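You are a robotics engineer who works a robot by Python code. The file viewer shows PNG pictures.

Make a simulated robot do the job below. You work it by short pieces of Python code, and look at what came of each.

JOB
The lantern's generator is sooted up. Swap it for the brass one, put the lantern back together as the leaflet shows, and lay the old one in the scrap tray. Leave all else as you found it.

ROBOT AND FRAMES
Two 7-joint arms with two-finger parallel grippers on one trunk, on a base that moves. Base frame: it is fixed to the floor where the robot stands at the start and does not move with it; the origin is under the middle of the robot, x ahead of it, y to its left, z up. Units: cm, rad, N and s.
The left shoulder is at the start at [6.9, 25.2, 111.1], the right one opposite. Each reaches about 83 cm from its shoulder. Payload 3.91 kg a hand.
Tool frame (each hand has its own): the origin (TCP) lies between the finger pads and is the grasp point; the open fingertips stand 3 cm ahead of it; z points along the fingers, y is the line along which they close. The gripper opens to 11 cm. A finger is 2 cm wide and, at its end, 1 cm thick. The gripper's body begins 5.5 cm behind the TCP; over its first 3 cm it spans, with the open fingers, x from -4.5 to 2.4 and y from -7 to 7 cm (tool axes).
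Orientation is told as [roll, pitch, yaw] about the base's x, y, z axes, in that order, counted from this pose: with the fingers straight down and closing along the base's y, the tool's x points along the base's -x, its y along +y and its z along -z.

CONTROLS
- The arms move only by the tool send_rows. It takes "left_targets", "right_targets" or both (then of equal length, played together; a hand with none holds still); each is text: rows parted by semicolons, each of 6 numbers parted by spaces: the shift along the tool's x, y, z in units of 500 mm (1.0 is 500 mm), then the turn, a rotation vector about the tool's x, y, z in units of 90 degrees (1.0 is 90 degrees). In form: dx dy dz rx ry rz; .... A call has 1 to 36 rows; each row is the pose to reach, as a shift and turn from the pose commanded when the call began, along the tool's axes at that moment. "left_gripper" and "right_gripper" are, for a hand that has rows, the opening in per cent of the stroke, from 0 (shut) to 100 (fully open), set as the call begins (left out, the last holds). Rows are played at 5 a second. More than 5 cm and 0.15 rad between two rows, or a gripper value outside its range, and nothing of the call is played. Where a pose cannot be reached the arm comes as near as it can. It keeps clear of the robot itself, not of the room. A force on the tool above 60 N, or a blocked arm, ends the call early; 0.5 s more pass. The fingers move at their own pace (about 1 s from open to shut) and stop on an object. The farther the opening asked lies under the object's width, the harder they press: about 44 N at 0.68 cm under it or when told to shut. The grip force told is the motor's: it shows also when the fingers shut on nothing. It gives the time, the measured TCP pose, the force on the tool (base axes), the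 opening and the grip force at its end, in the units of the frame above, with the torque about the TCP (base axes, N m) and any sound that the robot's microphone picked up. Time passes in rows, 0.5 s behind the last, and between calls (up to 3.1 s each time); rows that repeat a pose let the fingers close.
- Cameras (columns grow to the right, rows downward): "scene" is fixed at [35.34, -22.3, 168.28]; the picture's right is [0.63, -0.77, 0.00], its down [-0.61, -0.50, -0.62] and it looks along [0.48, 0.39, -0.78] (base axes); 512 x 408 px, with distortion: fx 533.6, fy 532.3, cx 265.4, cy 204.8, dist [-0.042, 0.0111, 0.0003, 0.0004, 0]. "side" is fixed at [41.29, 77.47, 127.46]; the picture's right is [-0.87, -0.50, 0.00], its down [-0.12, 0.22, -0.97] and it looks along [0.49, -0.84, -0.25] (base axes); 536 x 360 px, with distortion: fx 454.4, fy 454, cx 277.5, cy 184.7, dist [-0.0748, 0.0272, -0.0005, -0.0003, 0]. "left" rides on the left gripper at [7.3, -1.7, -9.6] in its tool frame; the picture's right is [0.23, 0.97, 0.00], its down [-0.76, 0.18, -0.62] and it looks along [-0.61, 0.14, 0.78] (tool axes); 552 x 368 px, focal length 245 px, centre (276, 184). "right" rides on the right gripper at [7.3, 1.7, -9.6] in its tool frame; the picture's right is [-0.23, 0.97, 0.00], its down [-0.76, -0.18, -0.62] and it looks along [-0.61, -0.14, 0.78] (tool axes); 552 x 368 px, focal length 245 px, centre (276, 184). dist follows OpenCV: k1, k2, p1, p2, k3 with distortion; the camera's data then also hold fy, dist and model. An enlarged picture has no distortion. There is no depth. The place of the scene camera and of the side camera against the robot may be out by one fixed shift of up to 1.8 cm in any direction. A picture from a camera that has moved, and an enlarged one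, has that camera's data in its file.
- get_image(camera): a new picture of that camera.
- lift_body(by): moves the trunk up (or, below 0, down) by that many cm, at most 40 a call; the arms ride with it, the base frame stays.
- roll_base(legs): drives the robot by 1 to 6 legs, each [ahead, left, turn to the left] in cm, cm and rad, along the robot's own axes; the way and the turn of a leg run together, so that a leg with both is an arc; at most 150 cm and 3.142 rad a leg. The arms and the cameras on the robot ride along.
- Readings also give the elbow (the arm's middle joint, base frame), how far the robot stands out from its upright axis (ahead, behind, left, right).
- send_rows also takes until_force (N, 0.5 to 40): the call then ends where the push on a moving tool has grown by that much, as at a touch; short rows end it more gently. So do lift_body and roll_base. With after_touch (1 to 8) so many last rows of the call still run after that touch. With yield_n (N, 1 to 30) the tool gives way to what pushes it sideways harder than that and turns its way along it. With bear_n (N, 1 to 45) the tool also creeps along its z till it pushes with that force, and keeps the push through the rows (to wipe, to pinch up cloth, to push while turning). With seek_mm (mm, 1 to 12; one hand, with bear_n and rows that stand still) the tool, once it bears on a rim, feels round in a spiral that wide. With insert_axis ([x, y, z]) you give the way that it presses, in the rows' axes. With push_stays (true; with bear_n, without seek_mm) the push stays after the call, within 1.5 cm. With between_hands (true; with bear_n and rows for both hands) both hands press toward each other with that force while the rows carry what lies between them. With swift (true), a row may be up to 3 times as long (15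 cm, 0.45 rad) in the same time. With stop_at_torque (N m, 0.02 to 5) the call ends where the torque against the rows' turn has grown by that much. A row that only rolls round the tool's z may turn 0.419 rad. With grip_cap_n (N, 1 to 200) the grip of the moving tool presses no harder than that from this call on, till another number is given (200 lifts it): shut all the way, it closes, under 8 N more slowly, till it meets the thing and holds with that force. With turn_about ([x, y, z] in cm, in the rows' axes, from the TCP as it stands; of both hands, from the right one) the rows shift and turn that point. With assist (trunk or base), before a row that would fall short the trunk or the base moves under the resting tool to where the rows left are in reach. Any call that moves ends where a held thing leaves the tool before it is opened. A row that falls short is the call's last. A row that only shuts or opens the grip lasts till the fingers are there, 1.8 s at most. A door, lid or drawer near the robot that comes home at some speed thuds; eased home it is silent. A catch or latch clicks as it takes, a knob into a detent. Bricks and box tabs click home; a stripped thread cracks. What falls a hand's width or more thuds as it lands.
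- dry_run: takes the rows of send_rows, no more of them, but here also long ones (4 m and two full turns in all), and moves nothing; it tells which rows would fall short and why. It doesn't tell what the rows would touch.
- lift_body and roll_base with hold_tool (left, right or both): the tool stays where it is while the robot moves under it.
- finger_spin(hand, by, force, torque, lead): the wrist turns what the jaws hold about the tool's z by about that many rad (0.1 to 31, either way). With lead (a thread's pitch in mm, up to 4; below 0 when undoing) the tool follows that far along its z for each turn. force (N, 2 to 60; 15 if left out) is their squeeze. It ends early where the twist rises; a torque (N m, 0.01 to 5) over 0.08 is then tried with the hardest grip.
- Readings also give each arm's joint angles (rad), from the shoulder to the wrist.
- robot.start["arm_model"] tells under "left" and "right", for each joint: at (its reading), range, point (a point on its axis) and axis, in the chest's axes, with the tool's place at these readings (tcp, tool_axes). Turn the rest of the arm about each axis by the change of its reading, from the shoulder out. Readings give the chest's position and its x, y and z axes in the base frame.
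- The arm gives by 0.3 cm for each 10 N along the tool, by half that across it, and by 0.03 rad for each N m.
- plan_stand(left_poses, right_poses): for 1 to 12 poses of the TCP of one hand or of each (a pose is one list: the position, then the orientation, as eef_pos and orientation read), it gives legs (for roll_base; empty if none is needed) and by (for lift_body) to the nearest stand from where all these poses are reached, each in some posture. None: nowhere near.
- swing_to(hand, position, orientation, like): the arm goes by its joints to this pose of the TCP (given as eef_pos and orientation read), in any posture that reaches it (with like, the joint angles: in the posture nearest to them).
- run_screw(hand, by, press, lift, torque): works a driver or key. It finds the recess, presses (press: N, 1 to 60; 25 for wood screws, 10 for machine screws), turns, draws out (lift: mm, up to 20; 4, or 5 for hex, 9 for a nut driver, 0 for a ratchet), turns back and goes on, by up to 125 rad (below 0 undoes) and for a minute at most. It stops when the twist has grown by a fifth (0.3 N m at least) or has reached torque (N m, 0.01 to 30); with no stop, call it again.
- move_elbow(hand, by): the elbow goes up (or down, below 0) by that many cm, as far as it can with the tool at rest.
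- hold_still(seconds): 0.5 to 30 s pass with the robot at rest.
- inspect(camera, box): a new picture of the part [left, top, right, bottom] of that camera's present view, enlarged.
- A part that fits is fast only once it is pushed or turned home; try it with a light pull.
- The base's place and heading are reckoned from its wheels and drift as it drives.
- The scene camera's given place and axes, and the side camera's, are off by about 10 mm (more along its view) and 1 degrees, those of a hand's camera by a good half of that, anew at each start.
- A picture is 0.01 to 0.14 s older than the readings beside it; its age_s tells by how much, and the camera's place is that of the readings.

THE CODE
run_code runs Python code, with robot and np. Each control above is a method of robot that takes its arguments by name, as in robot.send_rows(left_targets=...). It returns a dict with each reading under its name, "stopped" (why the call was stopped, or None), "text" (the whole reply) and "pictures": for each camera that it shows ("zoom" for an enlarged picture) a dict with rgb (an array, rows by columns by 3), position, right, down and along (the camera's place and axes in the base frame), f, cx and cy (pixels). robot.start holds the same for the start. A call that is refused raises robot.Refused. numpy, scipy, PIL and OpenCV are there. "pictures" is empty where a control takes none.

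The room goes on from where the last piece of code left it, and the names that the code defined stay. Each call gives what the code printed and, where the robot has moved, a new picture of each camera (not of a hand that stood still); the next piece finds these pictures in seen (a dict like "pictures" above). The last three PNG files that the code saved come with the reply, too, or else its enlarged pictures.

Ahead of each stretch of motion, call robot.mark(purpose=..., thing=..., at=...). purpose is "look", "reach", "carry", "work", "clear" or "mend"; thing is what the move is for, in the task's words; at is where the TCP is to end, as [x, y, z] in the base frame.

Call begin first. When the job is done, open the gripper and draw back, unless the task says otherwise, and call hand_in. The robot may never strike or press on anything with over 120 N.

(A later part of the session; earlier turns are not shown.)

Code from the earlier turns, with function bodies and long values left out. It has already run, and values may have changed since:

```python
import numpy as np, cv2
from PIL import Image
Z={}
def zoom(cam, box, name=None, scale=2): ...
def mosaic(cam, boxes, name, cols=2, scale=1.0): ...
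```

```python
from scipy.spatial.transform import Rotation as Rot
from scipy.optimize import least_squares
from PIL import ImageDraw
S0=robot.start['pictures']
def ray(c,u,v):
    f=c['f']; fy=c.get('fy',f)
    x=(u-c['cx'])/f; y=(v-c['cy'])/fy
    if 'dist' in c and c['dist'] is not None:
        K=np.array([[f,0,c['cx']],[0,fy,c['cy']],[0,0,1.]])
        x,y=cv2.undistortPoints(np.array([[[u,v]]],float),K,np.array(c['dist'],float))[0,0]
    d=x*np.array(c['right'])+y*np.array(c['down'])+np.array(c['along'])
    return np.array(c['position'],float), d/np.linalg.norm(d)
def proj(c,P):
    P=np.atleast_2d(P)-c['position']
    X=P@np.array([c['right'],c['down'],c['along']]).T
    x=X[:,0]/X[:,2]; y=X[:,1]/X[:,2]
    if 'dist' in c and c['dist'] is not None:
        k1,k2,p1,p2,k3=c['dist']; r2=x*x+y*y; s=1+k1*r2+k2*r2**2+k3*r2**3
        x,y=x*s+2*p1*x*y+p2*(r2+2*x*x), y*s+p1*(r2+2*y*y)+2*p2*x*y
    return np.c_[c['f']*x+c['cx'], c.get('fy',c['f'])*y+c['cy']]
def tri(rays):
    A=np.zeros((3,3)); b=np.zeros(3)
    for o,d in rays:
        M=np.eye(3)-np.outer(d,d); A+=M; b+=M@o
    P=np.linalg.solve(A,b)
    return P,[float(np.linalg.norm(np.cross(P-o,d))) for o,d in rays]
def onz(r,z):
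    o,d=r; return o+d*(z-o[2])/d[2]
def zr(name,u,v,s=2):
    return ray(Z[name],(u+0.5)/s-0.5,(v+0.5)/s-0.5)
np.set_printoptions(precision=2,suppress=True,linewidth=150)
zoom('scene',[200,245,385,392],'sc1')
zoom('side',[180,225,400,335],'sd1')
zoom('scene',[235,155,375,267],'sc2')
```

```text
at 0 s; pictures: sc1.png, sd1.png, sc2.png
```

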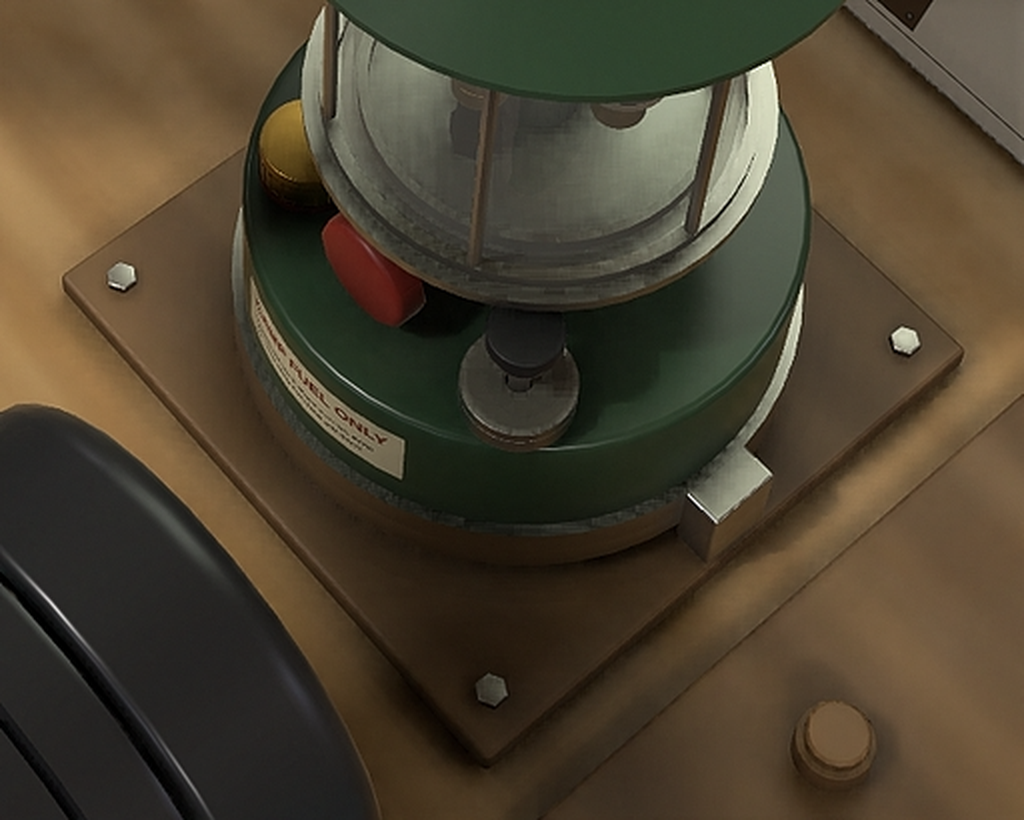

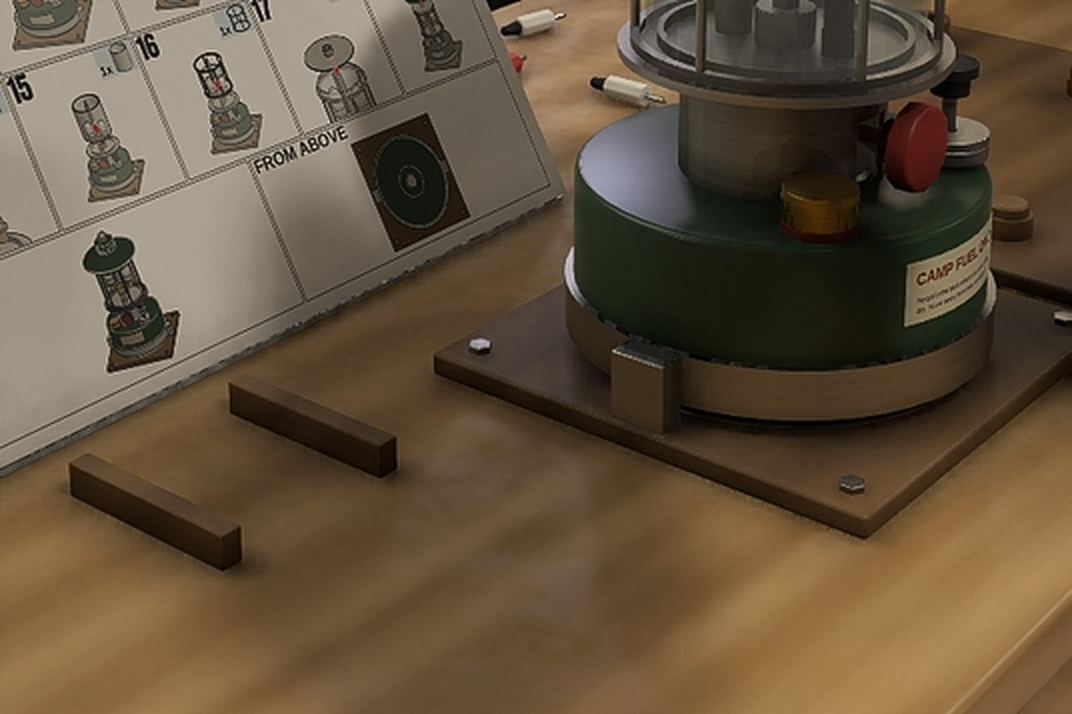

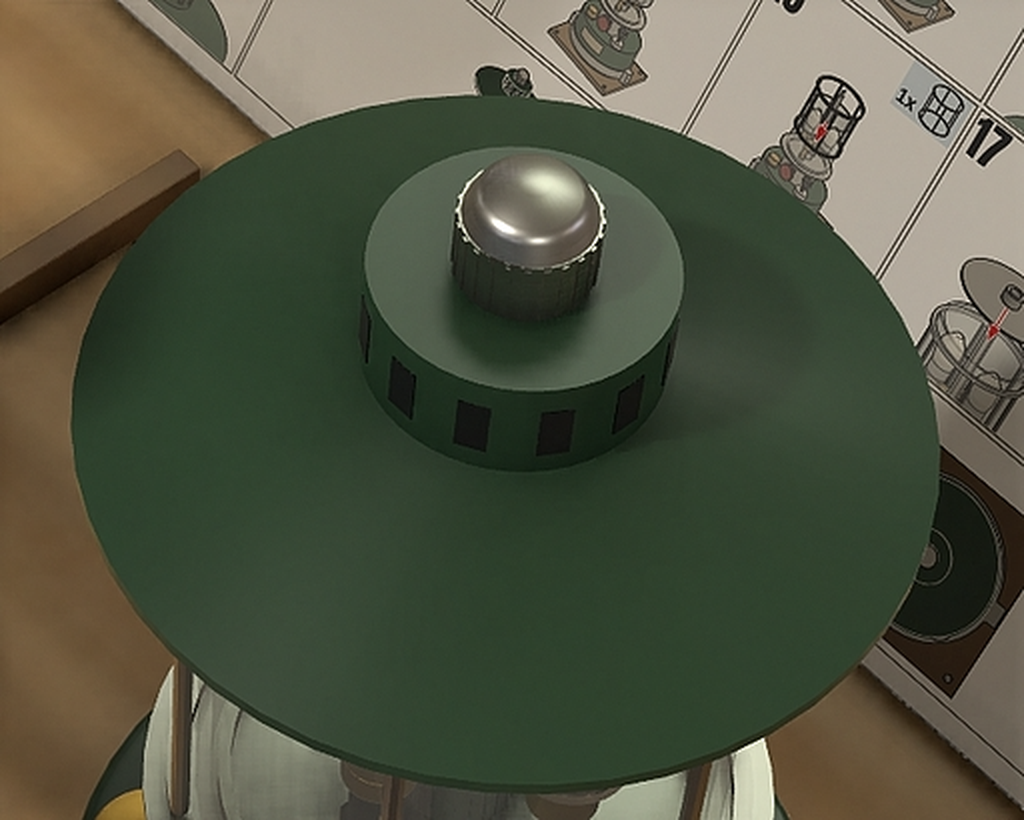

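```python
zoom('side',[285,110,405,190],'sdA')
zoom('side',[295,165,395,232],'sdB')
zoom('side',[270,210,420,320],'sdC')
zoom('side',[370,170,520,280],'sdD')
zoom('scene',[320,250,512,408],'scB')
zoom('right',[150,130,340,270],'rA')
zoom('left',[60,60,310,270],'lA')
zoom('side',[450,155,536,212],'sdT')
zoom('right',[0,130,200,330],'rB')
zoom('side',[395,100,480,205],'sdF')
zoom('scene',[40,170,160,275],'scF')
zoom('scene',[215,160,285,215],'scR')
obs={
 'bFL':[('sc1',122,274),('sdC',599,618),('lA',630,237)],
 'bFR':[('sc1',491,688),('sdC',882,398),('lA',212,90),('rA',1016,210)],
 'bBL':[('sdC',107,435),('lA',564,493)],
 'bBR':[('sc1',905,339),('rA',983,521)],
 'peg':[('sc1',838,734),('sdC',811,247),('rA',819,360)],
 'brdFL':[('sdD',457,683),('rA',926,68)],
 'brdFR':[('sdD',751,412),('rA',85,108)],
 'gen':[('sdD',258,282),('rA',361,507)],
 'pin2':[('scB',709,500),('rA',667,623)],
 'pin3':[('scB',909,680),('rA',514,626)],
}
for k,o in obs.items():
    P,e=tri([zr(*a) for a in o]); print(k,P,np.array(e))
```

```text
bFL [64.43 10.08 88.58] [1.02 0.69 1.36]
bFR [61.53 -6.9  88.85] [1.36 0.82 0.96 0.91]
bBL [82.67  5.55 86.91] [0.02 0.02]
bBR [76.48 -9.77 90.6 ] [0.93 0.93]
peg [ 66.39 -14.71  89.53] [0.98 0.28 1.09]
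brdFL [ 55.94 -10.07  87.28] [0.31 0.31]
brdFR [ 50.67 -38.31  87.99] [0.2 0.2]
gen [ 68.9  -35.15  91.05] [0.01 0.01]
pin2 [ 78.78 -24.22  91.66] [0.67 0.67]
pin3 [ 77.56 -30.97  91.55] [0.54 0.54]
at 0 s; pictures: sdF.png, scF.png, scR.png
```

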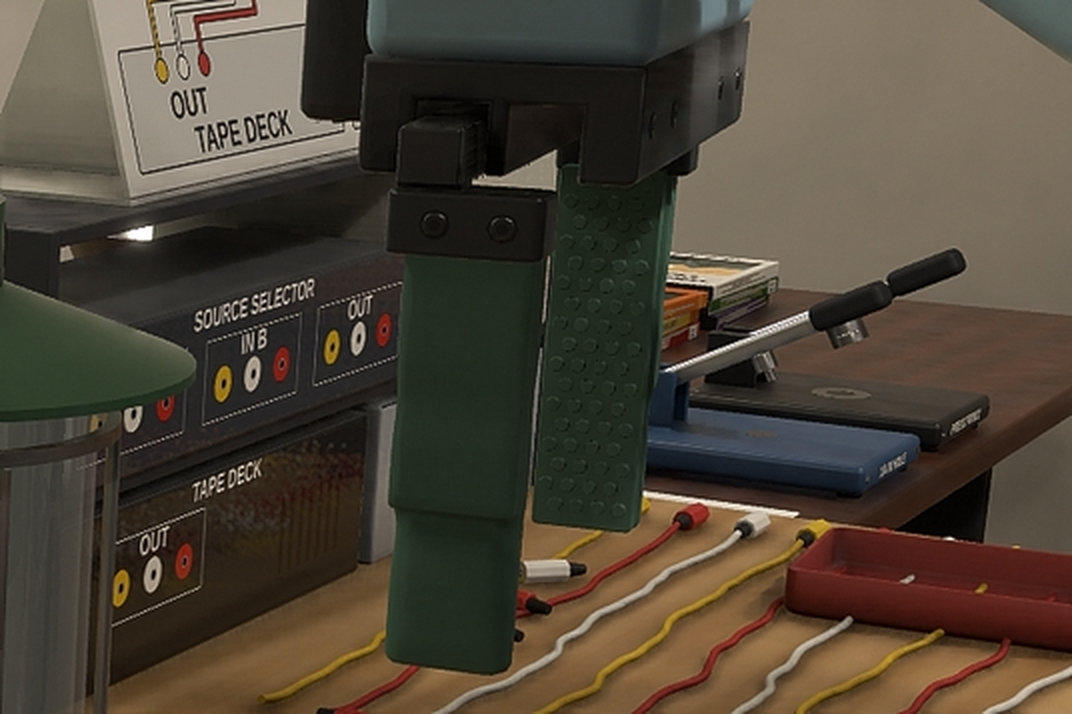

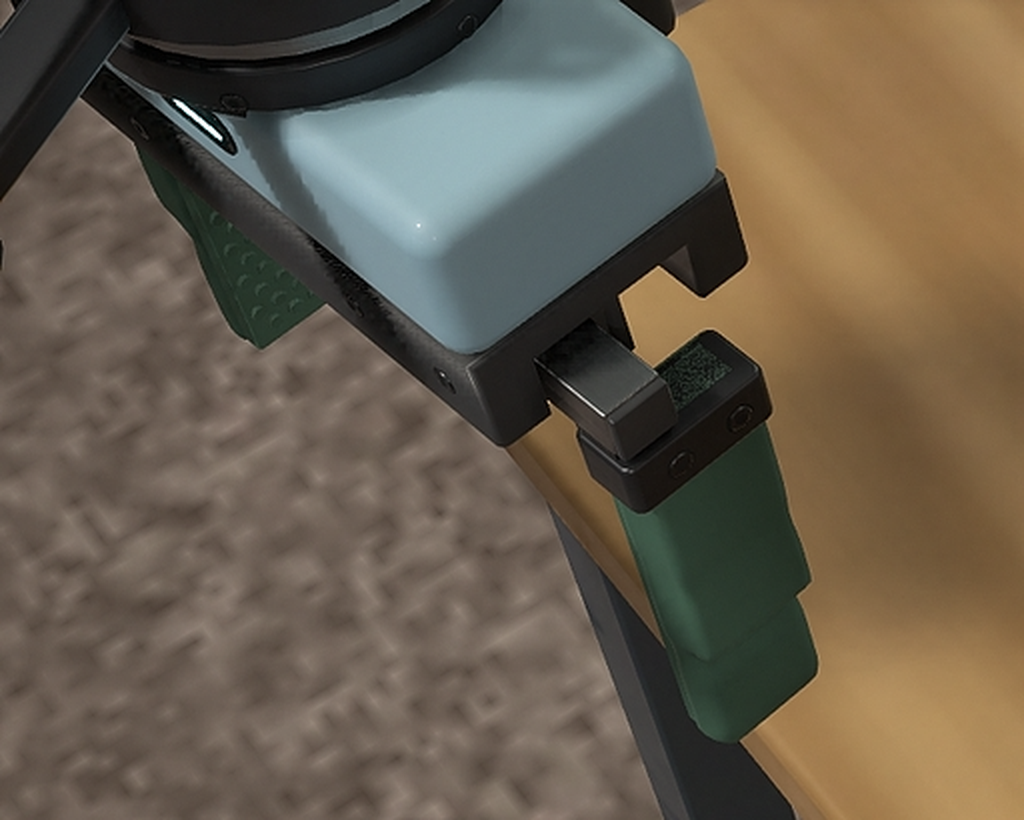

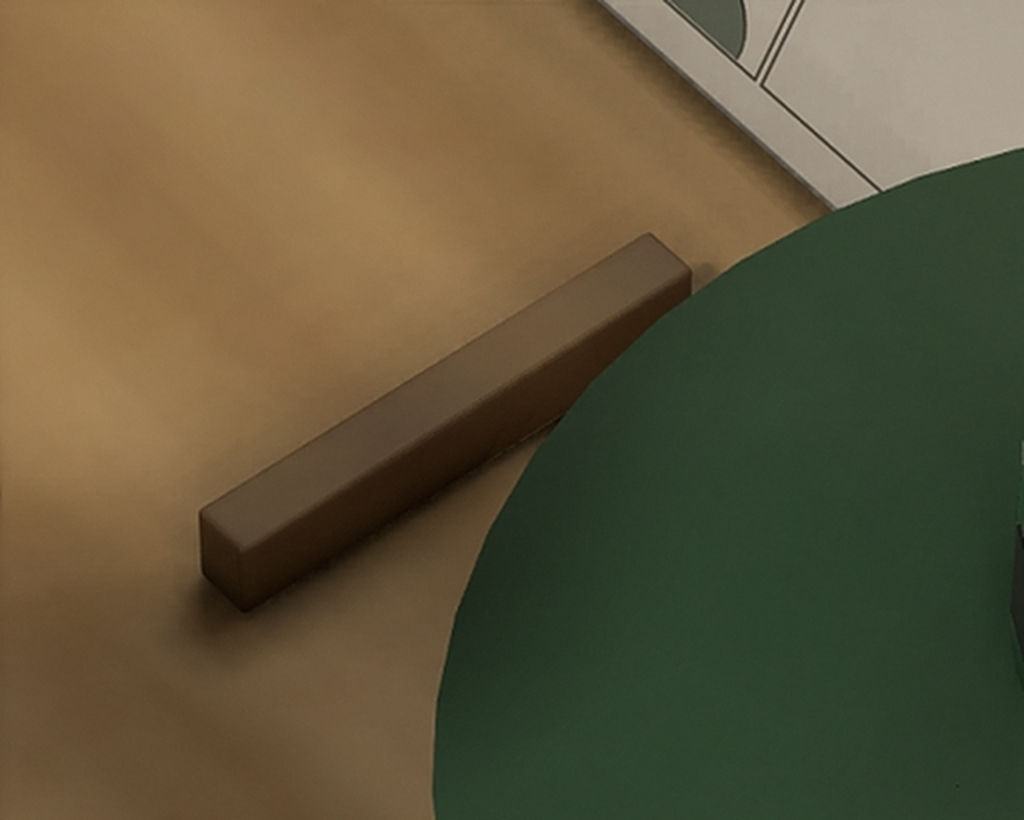

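```python
zoom('right',[70,110,300,280],'rF1')
zoom('right',[330,105,540,245],'rF2')
zoom('left',[0,85,220,235],'lF1')
```

```text
at 0 s; pictures: rF1.png, rF2.png, lF1.png
```

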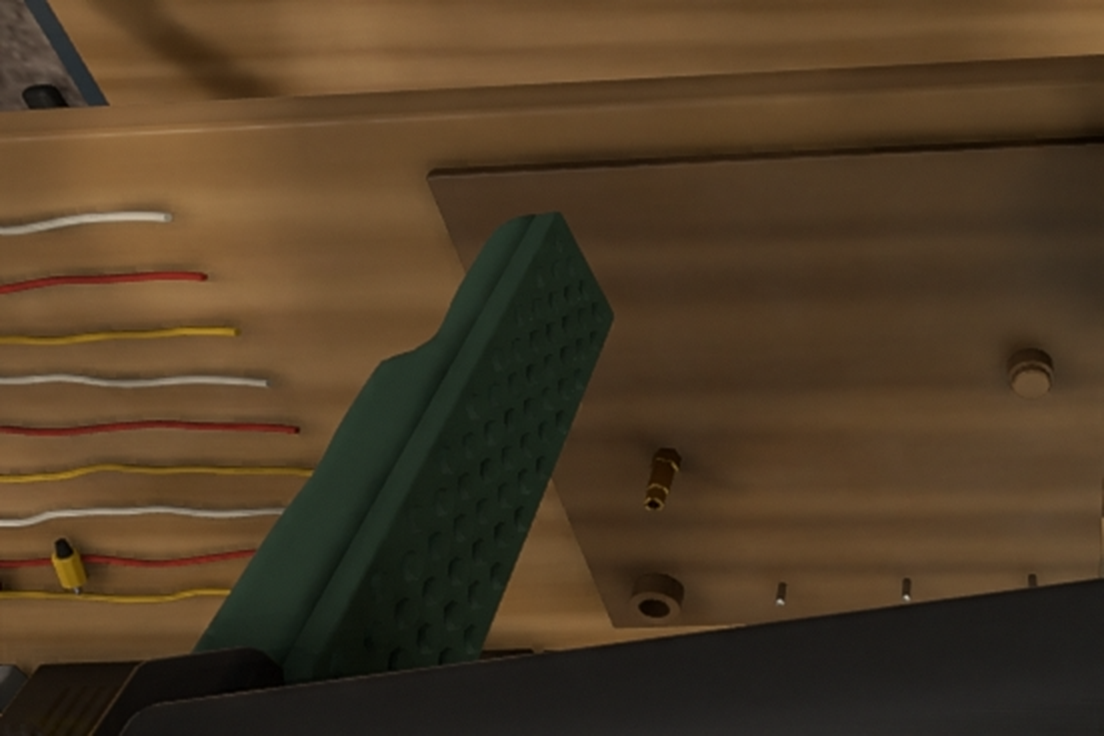

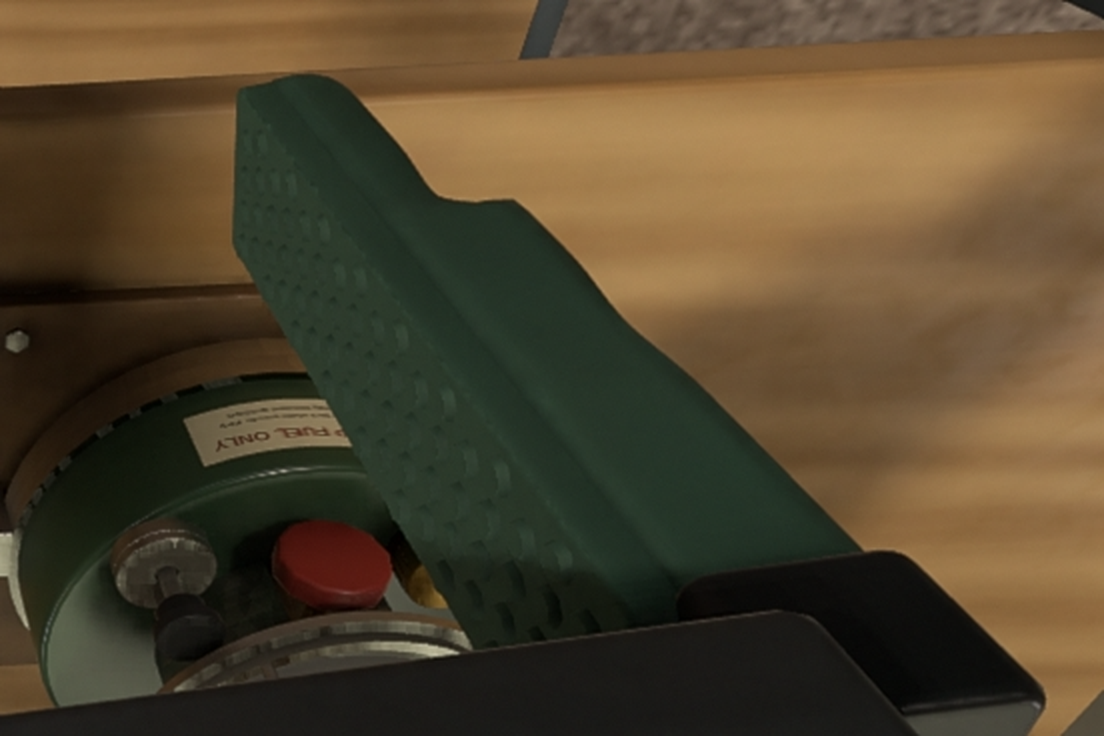

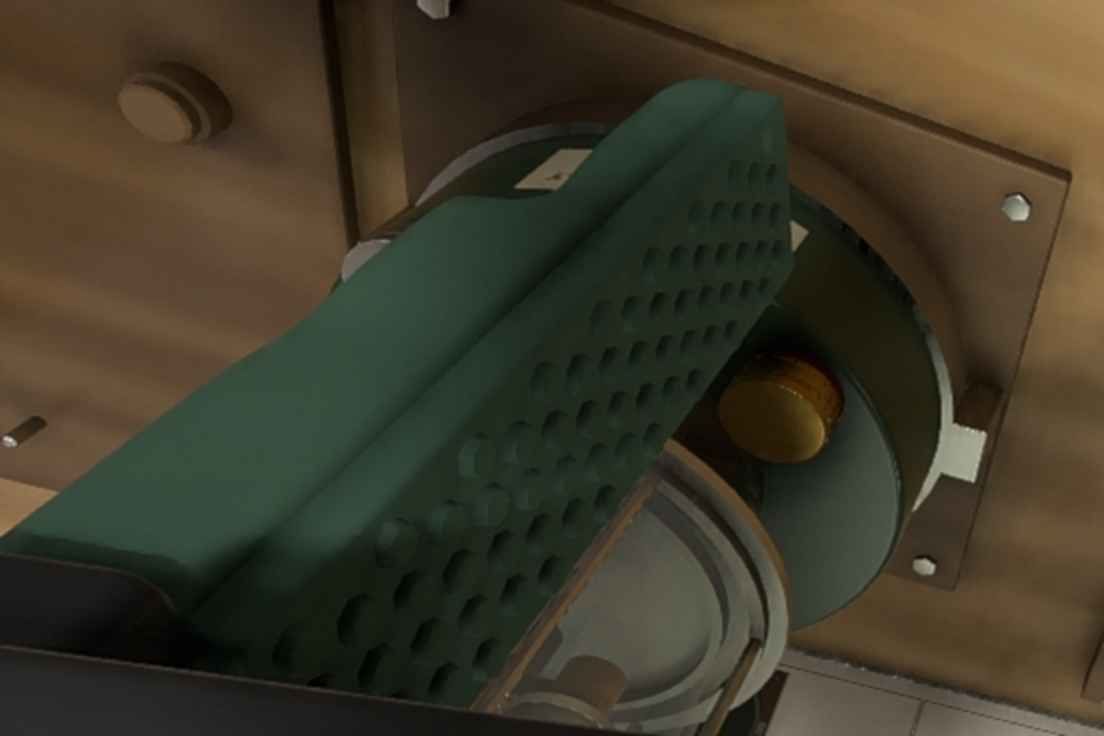

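```python
zoom('left',[320,135,540,290],'lF2')
zoom('side',[70,125,300,325],'sdL')
zoom('scene',[240,10,495,285],'scL')
```

```text
at 0 s; pictures: lF2.png, sdL.png, scL.png
```

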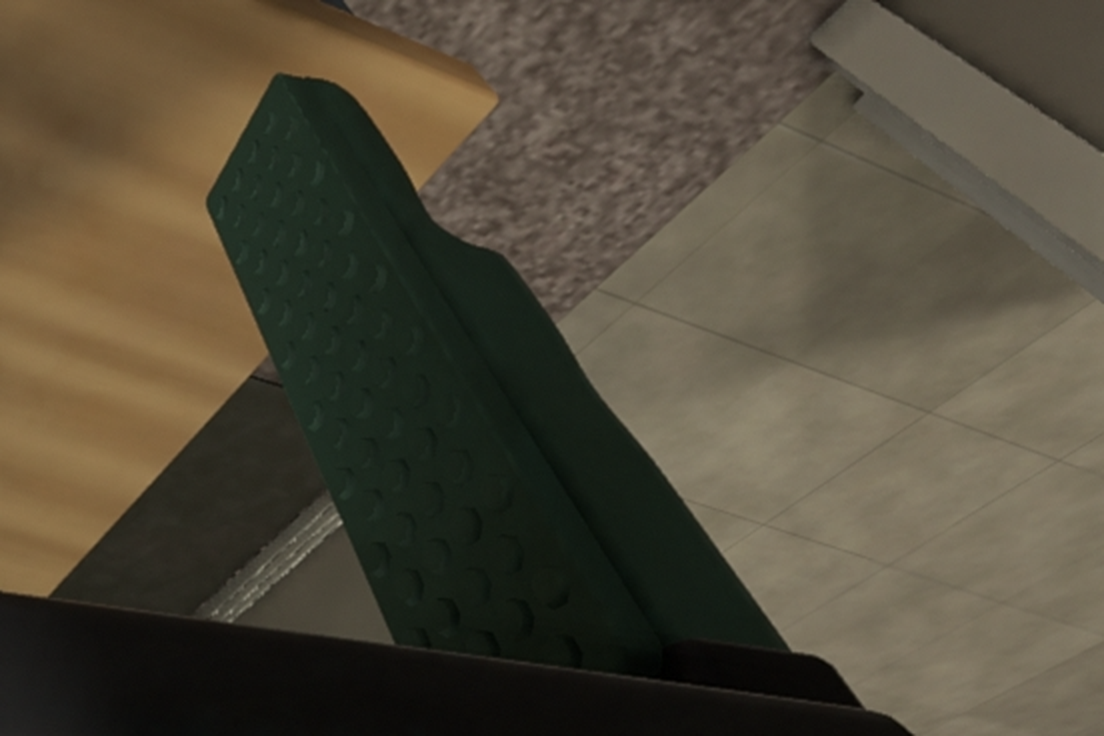

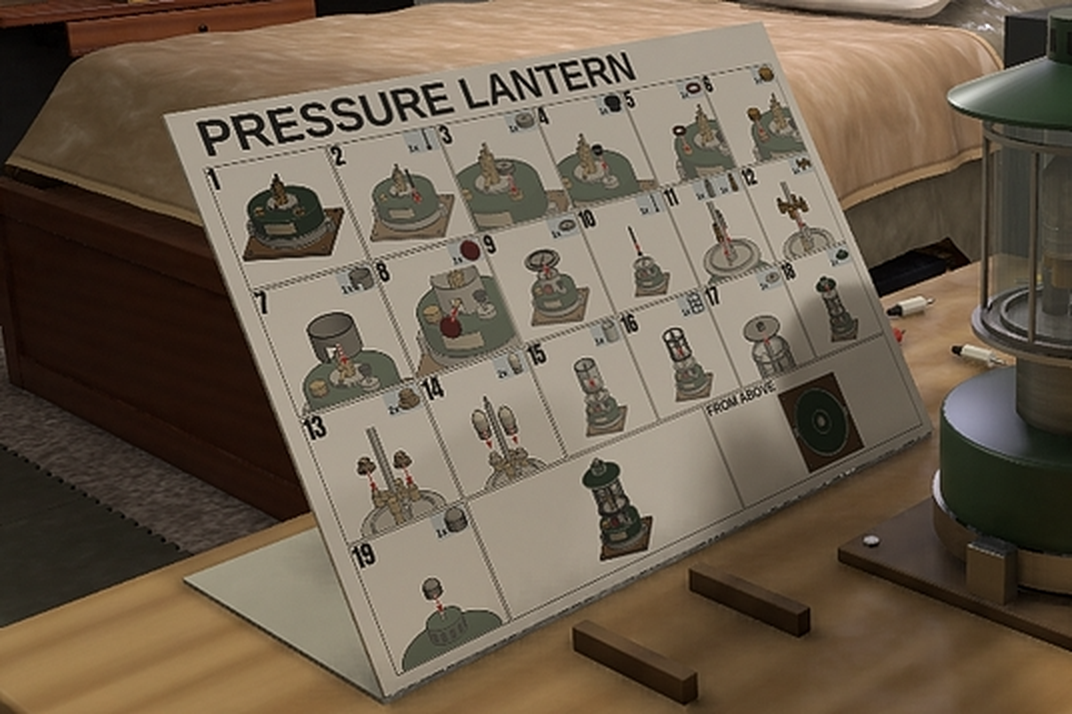

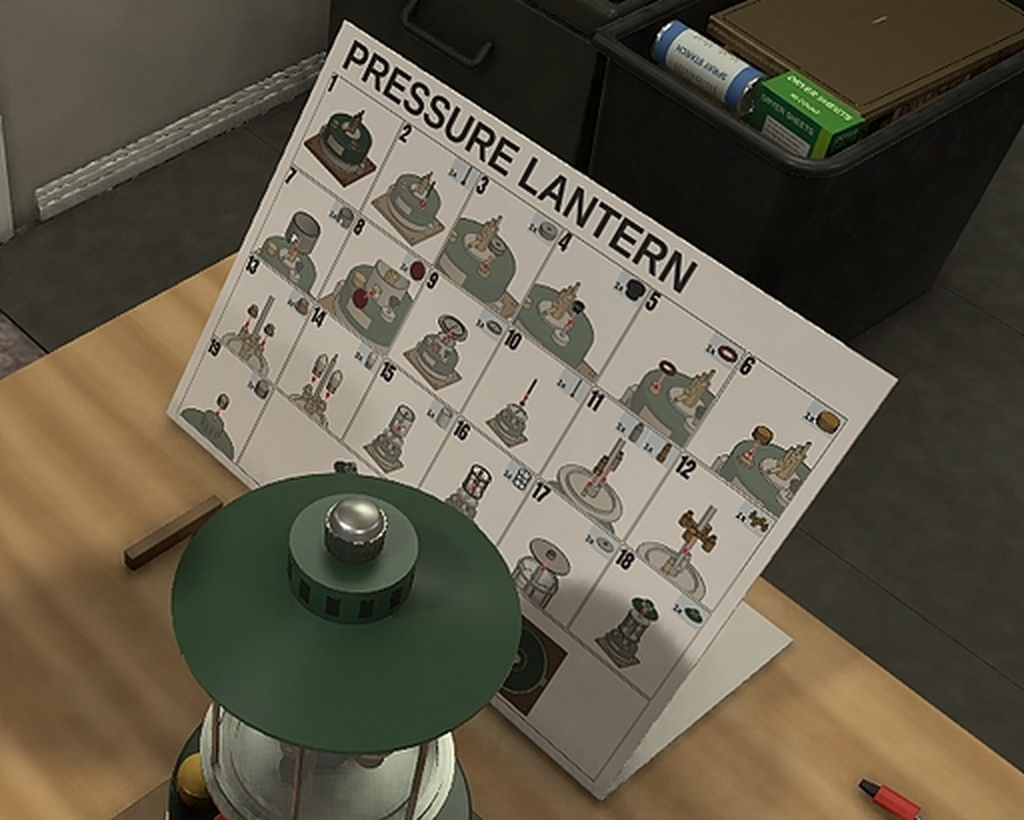

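```python
R0=np.diag([-1.,1,-1])
def Rof(o): return Rot.from_euler('xyz',o).as_matrix()@R0
def oriof(R): return Rot.from_matrix(R@R0).as_euler('xyz')
def pose_of(r,h): return np.array(r[h+'_eef_pos'],float), Rof(r[h+'_orientation'])
ST=robot.start
def camname(n):
    return {'sc':'scene','sd':'side'}.get(n[:2]) or {'r':'right','l':'left'}[n[0]]
CAMS=['scene','side','left','right']
COR={c:np.zeros(6) for c in CAMS}
def corr(c,p):
    A=np.array([c['right'],c['down'],c['along']],float).T
    U,_,Vt=np.linalg.svd(A); A=U@Vt
    B=A@Rot.from_rotvec(p[3:]).as_matrix()
    d=dict(c); d['position']=np.array(c['position'])+A@p[:3]; d['right'],d['down'],d['along']=B.T
    return d
def C(n): return corr(Z[n],COR[camname(n)])
def zr(name,u,v,s=2): return ray(C(name),u/s,v/s)
obs={
 'bFL':[('sc1',122,274),('sdC',599,618),('lA',630,237),('lF1',1016,208)],
 'bFR':[('sc1',491,688),('sdC',882,398),('lA',212,90),('rA',1016,210),('rF2',16,342)],
 'bBL':[('sdC',107,435),('lA',564,493),('lF1',923,566)],
 'bBR':[('sc1',905,339),('rA',983,521),('scB',240,288)],
 'peg':[('sc1',838,734),('sdC',811,247),('rA',819,360),('lF1',155,112),('scB',179,652)],
 'brdFL':[('sdD',457,683),('rA',926,68)],
 'brdFR':[('sdD',751,412),('rA',85,108)],
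 'brdBL':[('scB',497,210)],
 'brdBR':[('rA',311,657)],
 'gen':[('sdD',258,282),('rA',361,507),('sdC',907,25)],
 'pin1':[('scB',525,336),('lF1',9,441)],
 'pin2':[('scB',709,500),('rA',667,623)],
 'pin3':[('scB',909,680),('rA',514,626)],
 'plFL':[('sc1',63,278),('sdC',620,672),('lF1',1071,180)],
 'plFR':[('sc1',486,752),('sdC',941,407),('rA',978,176),('lA',181,51)],
 'plBL':[('sdC',45,449),('lF1',955,589)],
 'plBR':[('sc1',964,349),('rA',950,533)],
 'LTL':[('sdL',163,114),('scL',345,19)],
 'LTR':[('sdL',762,22),('scL',899,380)],
 'LBL':[('sdL',386,696),('scL',166,411),('lA',913,665)],
 'LBR':[('sdL',932,431),('scL',601,796)],
 'r1a':[('scR',199,512),('sd1',223,540),('lA',853,540)],
 'r1b':[('scR',240,552),('sd1',241,528),('lA',837,537)],
 'r1c':[('scR',650,232),('sd1',69,461),('lA',810,619)],
 'r1d':[('scR',691,270),('sd1',88,453),('lA',796,616)],
 'wW':[('sdD',803,329),('rF1',170,217)],
 'wR':[('sdD',723,310),('rF1',206,276)],
 'wY':[('sdD',645,293),('rF1',238,331)],
 'wW2':[('sdD',572,278),('rF1',268,383)],
 'wR2':[('sdD',494,264),('rF1',299,429)],
 'lab1':[('sc1',404,440),('rF2',203,466)],
 'lab2':[('sc1',402,479),('rF2',183,418)],
 'lab3':[('sdC',672,331),('lF1',808,232)],
}
groups=[['bFL','bFR','bBL','bBR'],['brdFL','brdFR','brdBL','brdBR'],['pin1','pin2','pin3'],['plFL','plFR','plBL','plBR'],['LTL','LTR'],['LBL','LBR'],['r1a','r1b','r1c','r1d'],['wW','wR','wY','wW2','wR2']]
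# finger observations: (picture, u, v, tcp pos, R, half opening, sign x, sign y)
PL,RL=pose_of(ST,'left'); PR,RR=pose_of(ST,'right')
fobs=[('rF1',560,212,PR,RR,5.495,1,-1),('rF1',614,318,PR,RR,5.495,-1,-1),('rF2',238,90,PR,RR,5.495,1,1),('rF2',233,243,PR,RR,5.495,-1,1),
 ('lF1',783,97,PL,RL,5.49,1,-1),('lF1',793,268,PL,RL,5.49,-1,-1),('lF2',277,73,PL,RL,5.49,1,1),('lF2',206,205,PL,RL,5.49,-1,1),
 ('sdF',533,522,PL,RL,5.49,-1,-1),('sdF',637,530,PL,RL,5.49,1,-1),('scF',261,349,PL,RL,5.49,1,1)]
PT={}
def BA(verbose=True):
    global COR,PT,FW
    names=list(obs)
    x0=[np.concatenate([COR[c] for c in CAMS]),[1.1,3.0]]
    for n in names:
        if n not in PT:
            rs=[zr(*a) for a in obs[n]]
            PT[n]=tri(rs)[0] if len({camname(a[0]) for a in obs[n]})>1 else onz(rs[0],88)
        x0.append(PT[n])
    x0=np.concatenate(x0)
    def res(x,lab=None):
        cp={c:x[6*i:6*i+6] for i,c in enumerate(CAMS)}; w,tz=x[24:26]
        P={n:x[26+3*i:29+3*i] for i,n in enumerate(names)}
        cc={}
        def G(n):
            if n not in cc: cc[n]=corr(Z[n],cp[camname(n)])
            return cc[n]
        out=[]
        for n in names:
            for a in obs[n]:
                e=proj(G(a[0]),P[n])[0]*2-a[1:3]; out+=list(e/2.)
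                if lab is not None: lab.append((n,a[0],e))
        for n,u,v,p,R,h,sx,sy in fobs:
            e=proj(G(n),p+R@[sx*w,sy*h,tz])[0]*2-[u,v]; out+=list(e/3.)
            if lab is not None: lab.append(('f',n,e))
        for g in groups:
            z=np.array([P[n][2] for n in g]); out+=list((z-z.mean())/0.03)
        for c in CAMS:
            s=(1.4,0.017) if c in('scene','side') else (0.4,0.008)
            out+=list(cp[c][:3]/s[0])+list(cp[c][3:]/s[1])
        out+=[(w-1.05)/0.1,(tz-3)/0.05]
        return np.array(out)
    s=least_squares(res,x0,loss='soft_l1',f_scale=2)
    x=s.x; COR={c:x[6*i:6*i+6] for i,c in enumerate(CAMS)}; FW=x[24:26]
    PT.update({n:x[26+3*i:29+3*i] for i,n in enumerate(names)})
    lab=[]; res(x,lab)
    cov=np.linalg.inv(s.jac.T@s.jac); sd=np.sqrt(np.diag(cov))
    if verbose:
        for i,c in enumerate(CAMS): print(c,COR[c][:3],np.degrees(COR[c][3:]))
        print('w',FW,'cost',s.cost)
        for i,n in enumerate(names): print(n,PT[n],sd[26+3*i:29+3*i])
        print([(a,b,e.round(0).tolist()) for a,b,e in lab if np.abs(e).max()>3.5])
BA()
```

```text
scene [ 1.41  0.96 -0.32] [ 0.08 -0.13 -1.56]
side [ 1.23 -0.21  1.25] [-0.56 -0.88 -0.06]
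left [0.33 0.07 1.37] [-0.06  0.59 -0.04]
right [-0.13 -0.21 -0.04] [ 0.04  0.47 -0.65]
w [0.95 2.99] cost 275.91149049285485
bFL [65.13  9.63 87.31] [0.16 0.1  0.21]
bFR [62.5  -7.28 87.31] [0.15 0.17 0.21]
bBL [81.92  7.02 87.3 ] [0.29 0.15 0.21]
bBR [79.23 -9.92 87.32] [0.27 0.2  0.21]
peg [ 67.45 -15.49  88.2 ] [0.18 0.21 0.22]
brdFL [56.24 -9.83 86.73] [0.13 0.17 0.21]
brdFR [ 51.61 -39.05  86.73] [0.17 0.34 0.21]
brdBL [ 87.74 -14.76  86.73] [0.35 0.24 0.21]
brdBR [ 83.36 -44.2   86.73] [0.44 0.48 0.21]
gen [ 69.87 -35.31  90.04] [0.25 0.34 0.23]
pin1 [ 78.07 -20.06  92.27] [0.27 0.26 0.27]
pin2 [ 79.83 -25.07  92.22] [0.3  0.29 0.27]
pin3 [ 78.73 -31.97  92.22] [0.3  0.33 0.27]
plFL [63.95 11.16 86.89] [0.15 0.1  0.21]
plFR [61.05 -8.3  86.92] [0.15 0.18 0.21]
plBL [83.4   8.2  86.91] [0.3  0.16 0.21]
plBR [ 80.37 -11.41  86.91] [0.28 0.21 0.21]
LTL [108.93  28.54 112.12] [0.45 0.22 0.19]
LTR [102.18 -12.72 112.1 ] [0.4  0.23 0.19]
LBL [94.02 30.96 86.47] [0.39 0.2  0.26]
LBR [ 87.48 -10.11  86.45] [0.34 0.24 0.26]
r1a [82.02 23.91 87.28] [0.28 0.14 0.23]
r1b [81.89 23.02 87.28] [0.28 0.14 0.23]
r1c [89.81 22.68 87.28] [0.34 0.15 0.23]
r1d [89.66 21.8  87.27] [0.34 0.15 0.23]
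wW [ 51.19 -51.39  86.5 ] [0.21 0.56 0.3 ]
wR [ 54.41 -51.93  86.51] [0.23 0.57 0.3 ]
wY [ 57.64 -52.52  86.51] [0.25 0.58 0.3 ]
wW2 [ 60.82 -53.07  86.52] [0.27 0.59 0.3 ]
wR2 [ 64.15 -53.46  86.51] [0.3 0.6 0.3]
lab1 [64.11 -2.42 93.77] [0.19 0.15 0.28]
lab2 [64.18 -2.36 91.15] [0.2  0.16 0.31]
lab3 [64.89  5.31 93.86] [0.18 0.12 0.19]
[('bBR', 'rA', [0.0, -4.0]), ('pin1', 'scB', [2.0, 101.0]), ('pin1', 'lF1', [7.0, 1.0]), ('pin2', 'scB', [-4.0, -1.0]), ('pin2', 'rA', [-11.0, 37.0]), ('pin3', 'rA', [-16.0, 39.0]), ('plFR', 'sdC', [-4.0, 0.0]), ('plFR', 'rA', [5.0, -0.0]), ('plFR', 'lA', [0.0, -8.0]), ('lab3', 'sdC', [4.0, 3.0]), ('lab3', 'lF1', [-1.0, 40.0]), ('f', 'rF2', [-2.0, 4.0]), ('f', 'sdF', [4.0, -3.0])]
at 0 s; pictures: none, as the robot has not moved
```

```python
obs['pin1']=[('scB',525,336)]
obs['pin2']=[('scB',709,500),('rA',667,623),('lF1',9,441)]
obs['lab3']=[('sdC',669,413),('lF1',808,232)]
for k in ['pin1','pin2','pin3','lab3']: PT.pop(k)
BA()
```

```text
scene [ 0.94  0.82 -0.76] [-0.02  0.31 -1.59]
side [ 0.98 -0.2   1.21] [-0.48 -0.7   0.08]
left [0.43 0.05 1.36] [-0.16  0.19  0.07]
right [-0.04 -0.21  0.  ] [ 0.09  0.15 -0.56]
w [0.95 2.99] cost 32.10642992019122
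bFL [65.23  9.45 87.25] [0.15 0.09 0.2 ]
bFR [62.52 -7.49 87.25] [0.15 0.15 0.19]
bBL [82.12  6.72 87.24] [0.28 0.13 0.2 ]
bBR [ 79.39 -10.22  87.25] [0.25 0.19 0.2 ]
peg [ 67.46 -15.78  88.19] [0.18 0.2  0.2 ]
brdFL [56.23 -9.97 86.69] [0.13 0.16 0.2 ]
brdFR [ 51.5  -39.22  86.69] [0.16 0.32 0.2 ]
brdBL [ 87.96 -15.15  86.69] [0.33 0.22 0.2 ]
brdBR [ 83.23 -44.49  86.69] [0.42 0.45 0.2 ]
gen [ 69.78 -35.5   90.05] [0.24 0.32 0.22]
pin1 [ 83.6  -18.39  88.09] [0.29 0.23 0.24]
pin2 [ 82.47 -25.65  88.09] [0.28 0.27 0.24]
pin3 [ 81.27 -32.94  88.08] [0.28 0.31 0.24]
plFL [64.05 10.99 86.82] [0.15 0.1  0.2 ]
plFR [61.07 -8.54 86.84] [0.15 0.16 0.2 ]
plBL [83.61  7.88 86.83] [0.29 0.14 0.2 ]
plBR [ 80.52 -11.72  86.83] [0.27 0.2  0.2 ]
LTL [109.13  28.33 112.27] [0.43 0.2  0.19]
LTR [102.35 -13.04 112.26] [0.38 0.21 0.19]
LBL [94.33 30.71 86.42] [0.38 0.18 0.25]
LBR [ 87.66 -10.48  86.41] [0.33 0.22 0.25]
r1a [82.24 23.69 87.23] [0.27 0.13 0.22]
r1b [82.1  22.8  87.23] [0.27 0.12 0.22]
r1c [90.06 22.43 87.24] [0.32 0.14 0.22]
r1d [89.92 21.56 87.23] [0.32 0.13 0.22]
wW [ 51.03 -51.57  86.5 ] [0.19 0.52 0.28]
wR [ 54.24 -52.12  86.51] [0.21 0.53 0.28]
wY [ 57.48 -52.73  86.51] [0.23 0.54 0.28]
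wW2 [ 60.66 -53.3   86.51] [0.26 0.56 0.28]
wR2 [ 64.   -53.7   86.51] [0.28 0.57 0.28]
lab1 [64.21 -2.56 93.6 ] [0.19 0.14 0.27]
lab2 [64.29 -2.52 90.96] [0.2  0.15 0.3 ]
lab3 [65.4   4.17 90.97] [0.15 0.12 0.18]
[('plFR', 'sdC', [-4.0, 0.0]), ('plFR', 'lA', [1.0, -7.0]), ('f', 'sdF', [4.0, -2.0])]
at 0 s; pictures: none, as the robot has not moved
```

```python
AX=np.mean([PT[k] for k in ['bFL','bFR','bBL','bBR']],0)[:2]; print(AX)
ex=(PT['bBL']+PT['bBR']-PT['bFL']-PT['bFR'])[:2]; TH=np.arctan2(ex[1],ex[0]); print(np.degrees(TH))
def sil(n,u,v,ax=None):
    ax=AX if ax is None else ax
    o,d=zr(n,u,v); t=((ax-o[:2])@d[:2])/(d[:2]@d[:2]); P=o+t*d
    h=d[:2]/np.linalg.norm(d[:2]); return np.array([(P[:2]-ax)@np.array([h[1],-h[0]]),P[2]])
def cyl(n,u,v,r,ax=None,far=False):
    ax=AX if ax is None else ax
    o,d=zr(n,u,v); a=d[:2]@d[:2]; b=2*(o[:2]-ax)@d[:2]; c=(o[:2]-ax)@(o[:2]-ax)-r*r
    t=(-b+(1 if far else -1)*np.sqrt(max(b*b-4*a*c,0)))/(2*a); P=o+t*d
    return np.array([np.degrees(np.arctan2(P[1]-ax[1],P[0]-ax[0])),P[2]])
for lab,n,u,v in [('nut top','sdA',531,56),('nutL','sdA',468,101),('nutR','sdA',595,103),('nutLb','sdA',466,162),('nutRb','sdA',594,165),
 ('crownL','sdA',391,166),('crownR','sdA',667,169),('crownLb','sdA',387,275),('crownRb','sdA',665,278),('brimL','sdA',135,372),('brimR','sdA',919,388),
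 ('cageL','sdA',225,447),('cageR','sdA',820,460),('globeL','sdA',253,560),('globeR','sdA',783,560),
 ('globeL','sdB',184,500),('globeR','sdB',822,470),('cagebL','sdB',160,520),('cagebR','sdB',849,545),('plateL','sdB',133,535),('plateR','sdB',877,560),
 ('inringL','sdB',218,510),('inringR','sdB',788,525),('pnutL','sdB',435,457),('pnutR','sdB',570,459),('pnutLb','sdB',434,535),('postL','sdB',476,420),('postR','sdB',534,420),
 ('genL','sdB',588,470),('genR','sdB',655,470),('hexL','sdB',582,540),('airL','sdB',347,480),('airR','sdB',429,480),
 ('nutL','sc2',454,216),('nutR','sc2',607,216),('crownL','sc2',365,268),('crownR','sc2',684,268),('brimL','sc2',72,410),('brimR','sc2',940,460)]:
    print(lab,n,sil(n,u,v))
```

```text
[72.31 -0.39]
-9.185583855011778
nut top sdA [ -0.13 118.35]
nutL sdA [ -1.36 117.43]
nutR sdA [  1.18 117.42]
nutLb sdA [ -1.37 116.19]
nutRb sdA [  1.21 116.17]
crownL sdA [ -2.88 116.1 ]
crownR sdA [  2.66 116.12]
crownLb sdA [ -2.91 113.86]
crownRb sdA [  2.72 113.9 ]
brimL sdA [ -8.05 111.84]
brimR sdA [  7.85 111.88]
cageL sdA [ -6.17 110.24]
cageR sdA [  5.98 110.29]
globeL sdA [ -5.55 107.83]
globeR sdA [  5.34 108.16]
globeL sdB [ -5.7  100.14]
globeR sdB [  5.49 101.18]
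cagebL sdB [-6.12 99.77]
cagebR sdB [ 6.02 99.85]
plateL sdB [-6.6  99.49]
plateR sdB [ 6.51 99.62]
inringL sdB [-5.09 99.95]
inringR sdB [  4.95 100.12]
pnutL sdB [ -1.26 101.02]
pnutR sdB [  1.12 101.08]
pnutLb sdB [-1.23 99.56]
postL sdB [ -0.56 101.73]
postR sdB [  0.46 101.78]
genL sdB [  1.44 100.9 ]
genR sdB [  2.61 100.97]
hexL sdB [ 1.38 99.59]
airL sdB [ -2.8  100.55]
airR sdB [ -1.35 100.59]
nutL sc2 [ -1.31 117.42]
nutR sc2 [  1.3  117.91]
crownL sc2 [ -2.77 115.89]
crownR sc2 [  2.74 116.96]
brimL sc2 [ -7.93 112.35]
brimR sc2 [  7.78 114.09]
at 0 s; pictures: none, as the robot has not moved
```

```python
def zoomx(cam,box,name,scale=2,gain=1.0,gamma=1.0):
    z=zoom(cam,box,name,scale)
    im=np.clip((z['rgb']/255.*gain),0,1)**gamma
    im=Image.fromarray((im*255).astype(np.uint8)); im=im.resize((int(im.width*scale),int(im.height*scale)),Image.LANCZOS); im.save(name+'.png'); return z
zoomx('side',[300,145,390,205],'sdG',gain=2.0,gamma=0.9)
zoomx('side',[300,178,390,238],'sdH',gain=2.0,gamma=0.9)
zoomx('scene',[252,240,340,310],'scG',gain=1.5)
```

```text
at 0 s; pictures: sdG.png, sdH.png, scG.png
```

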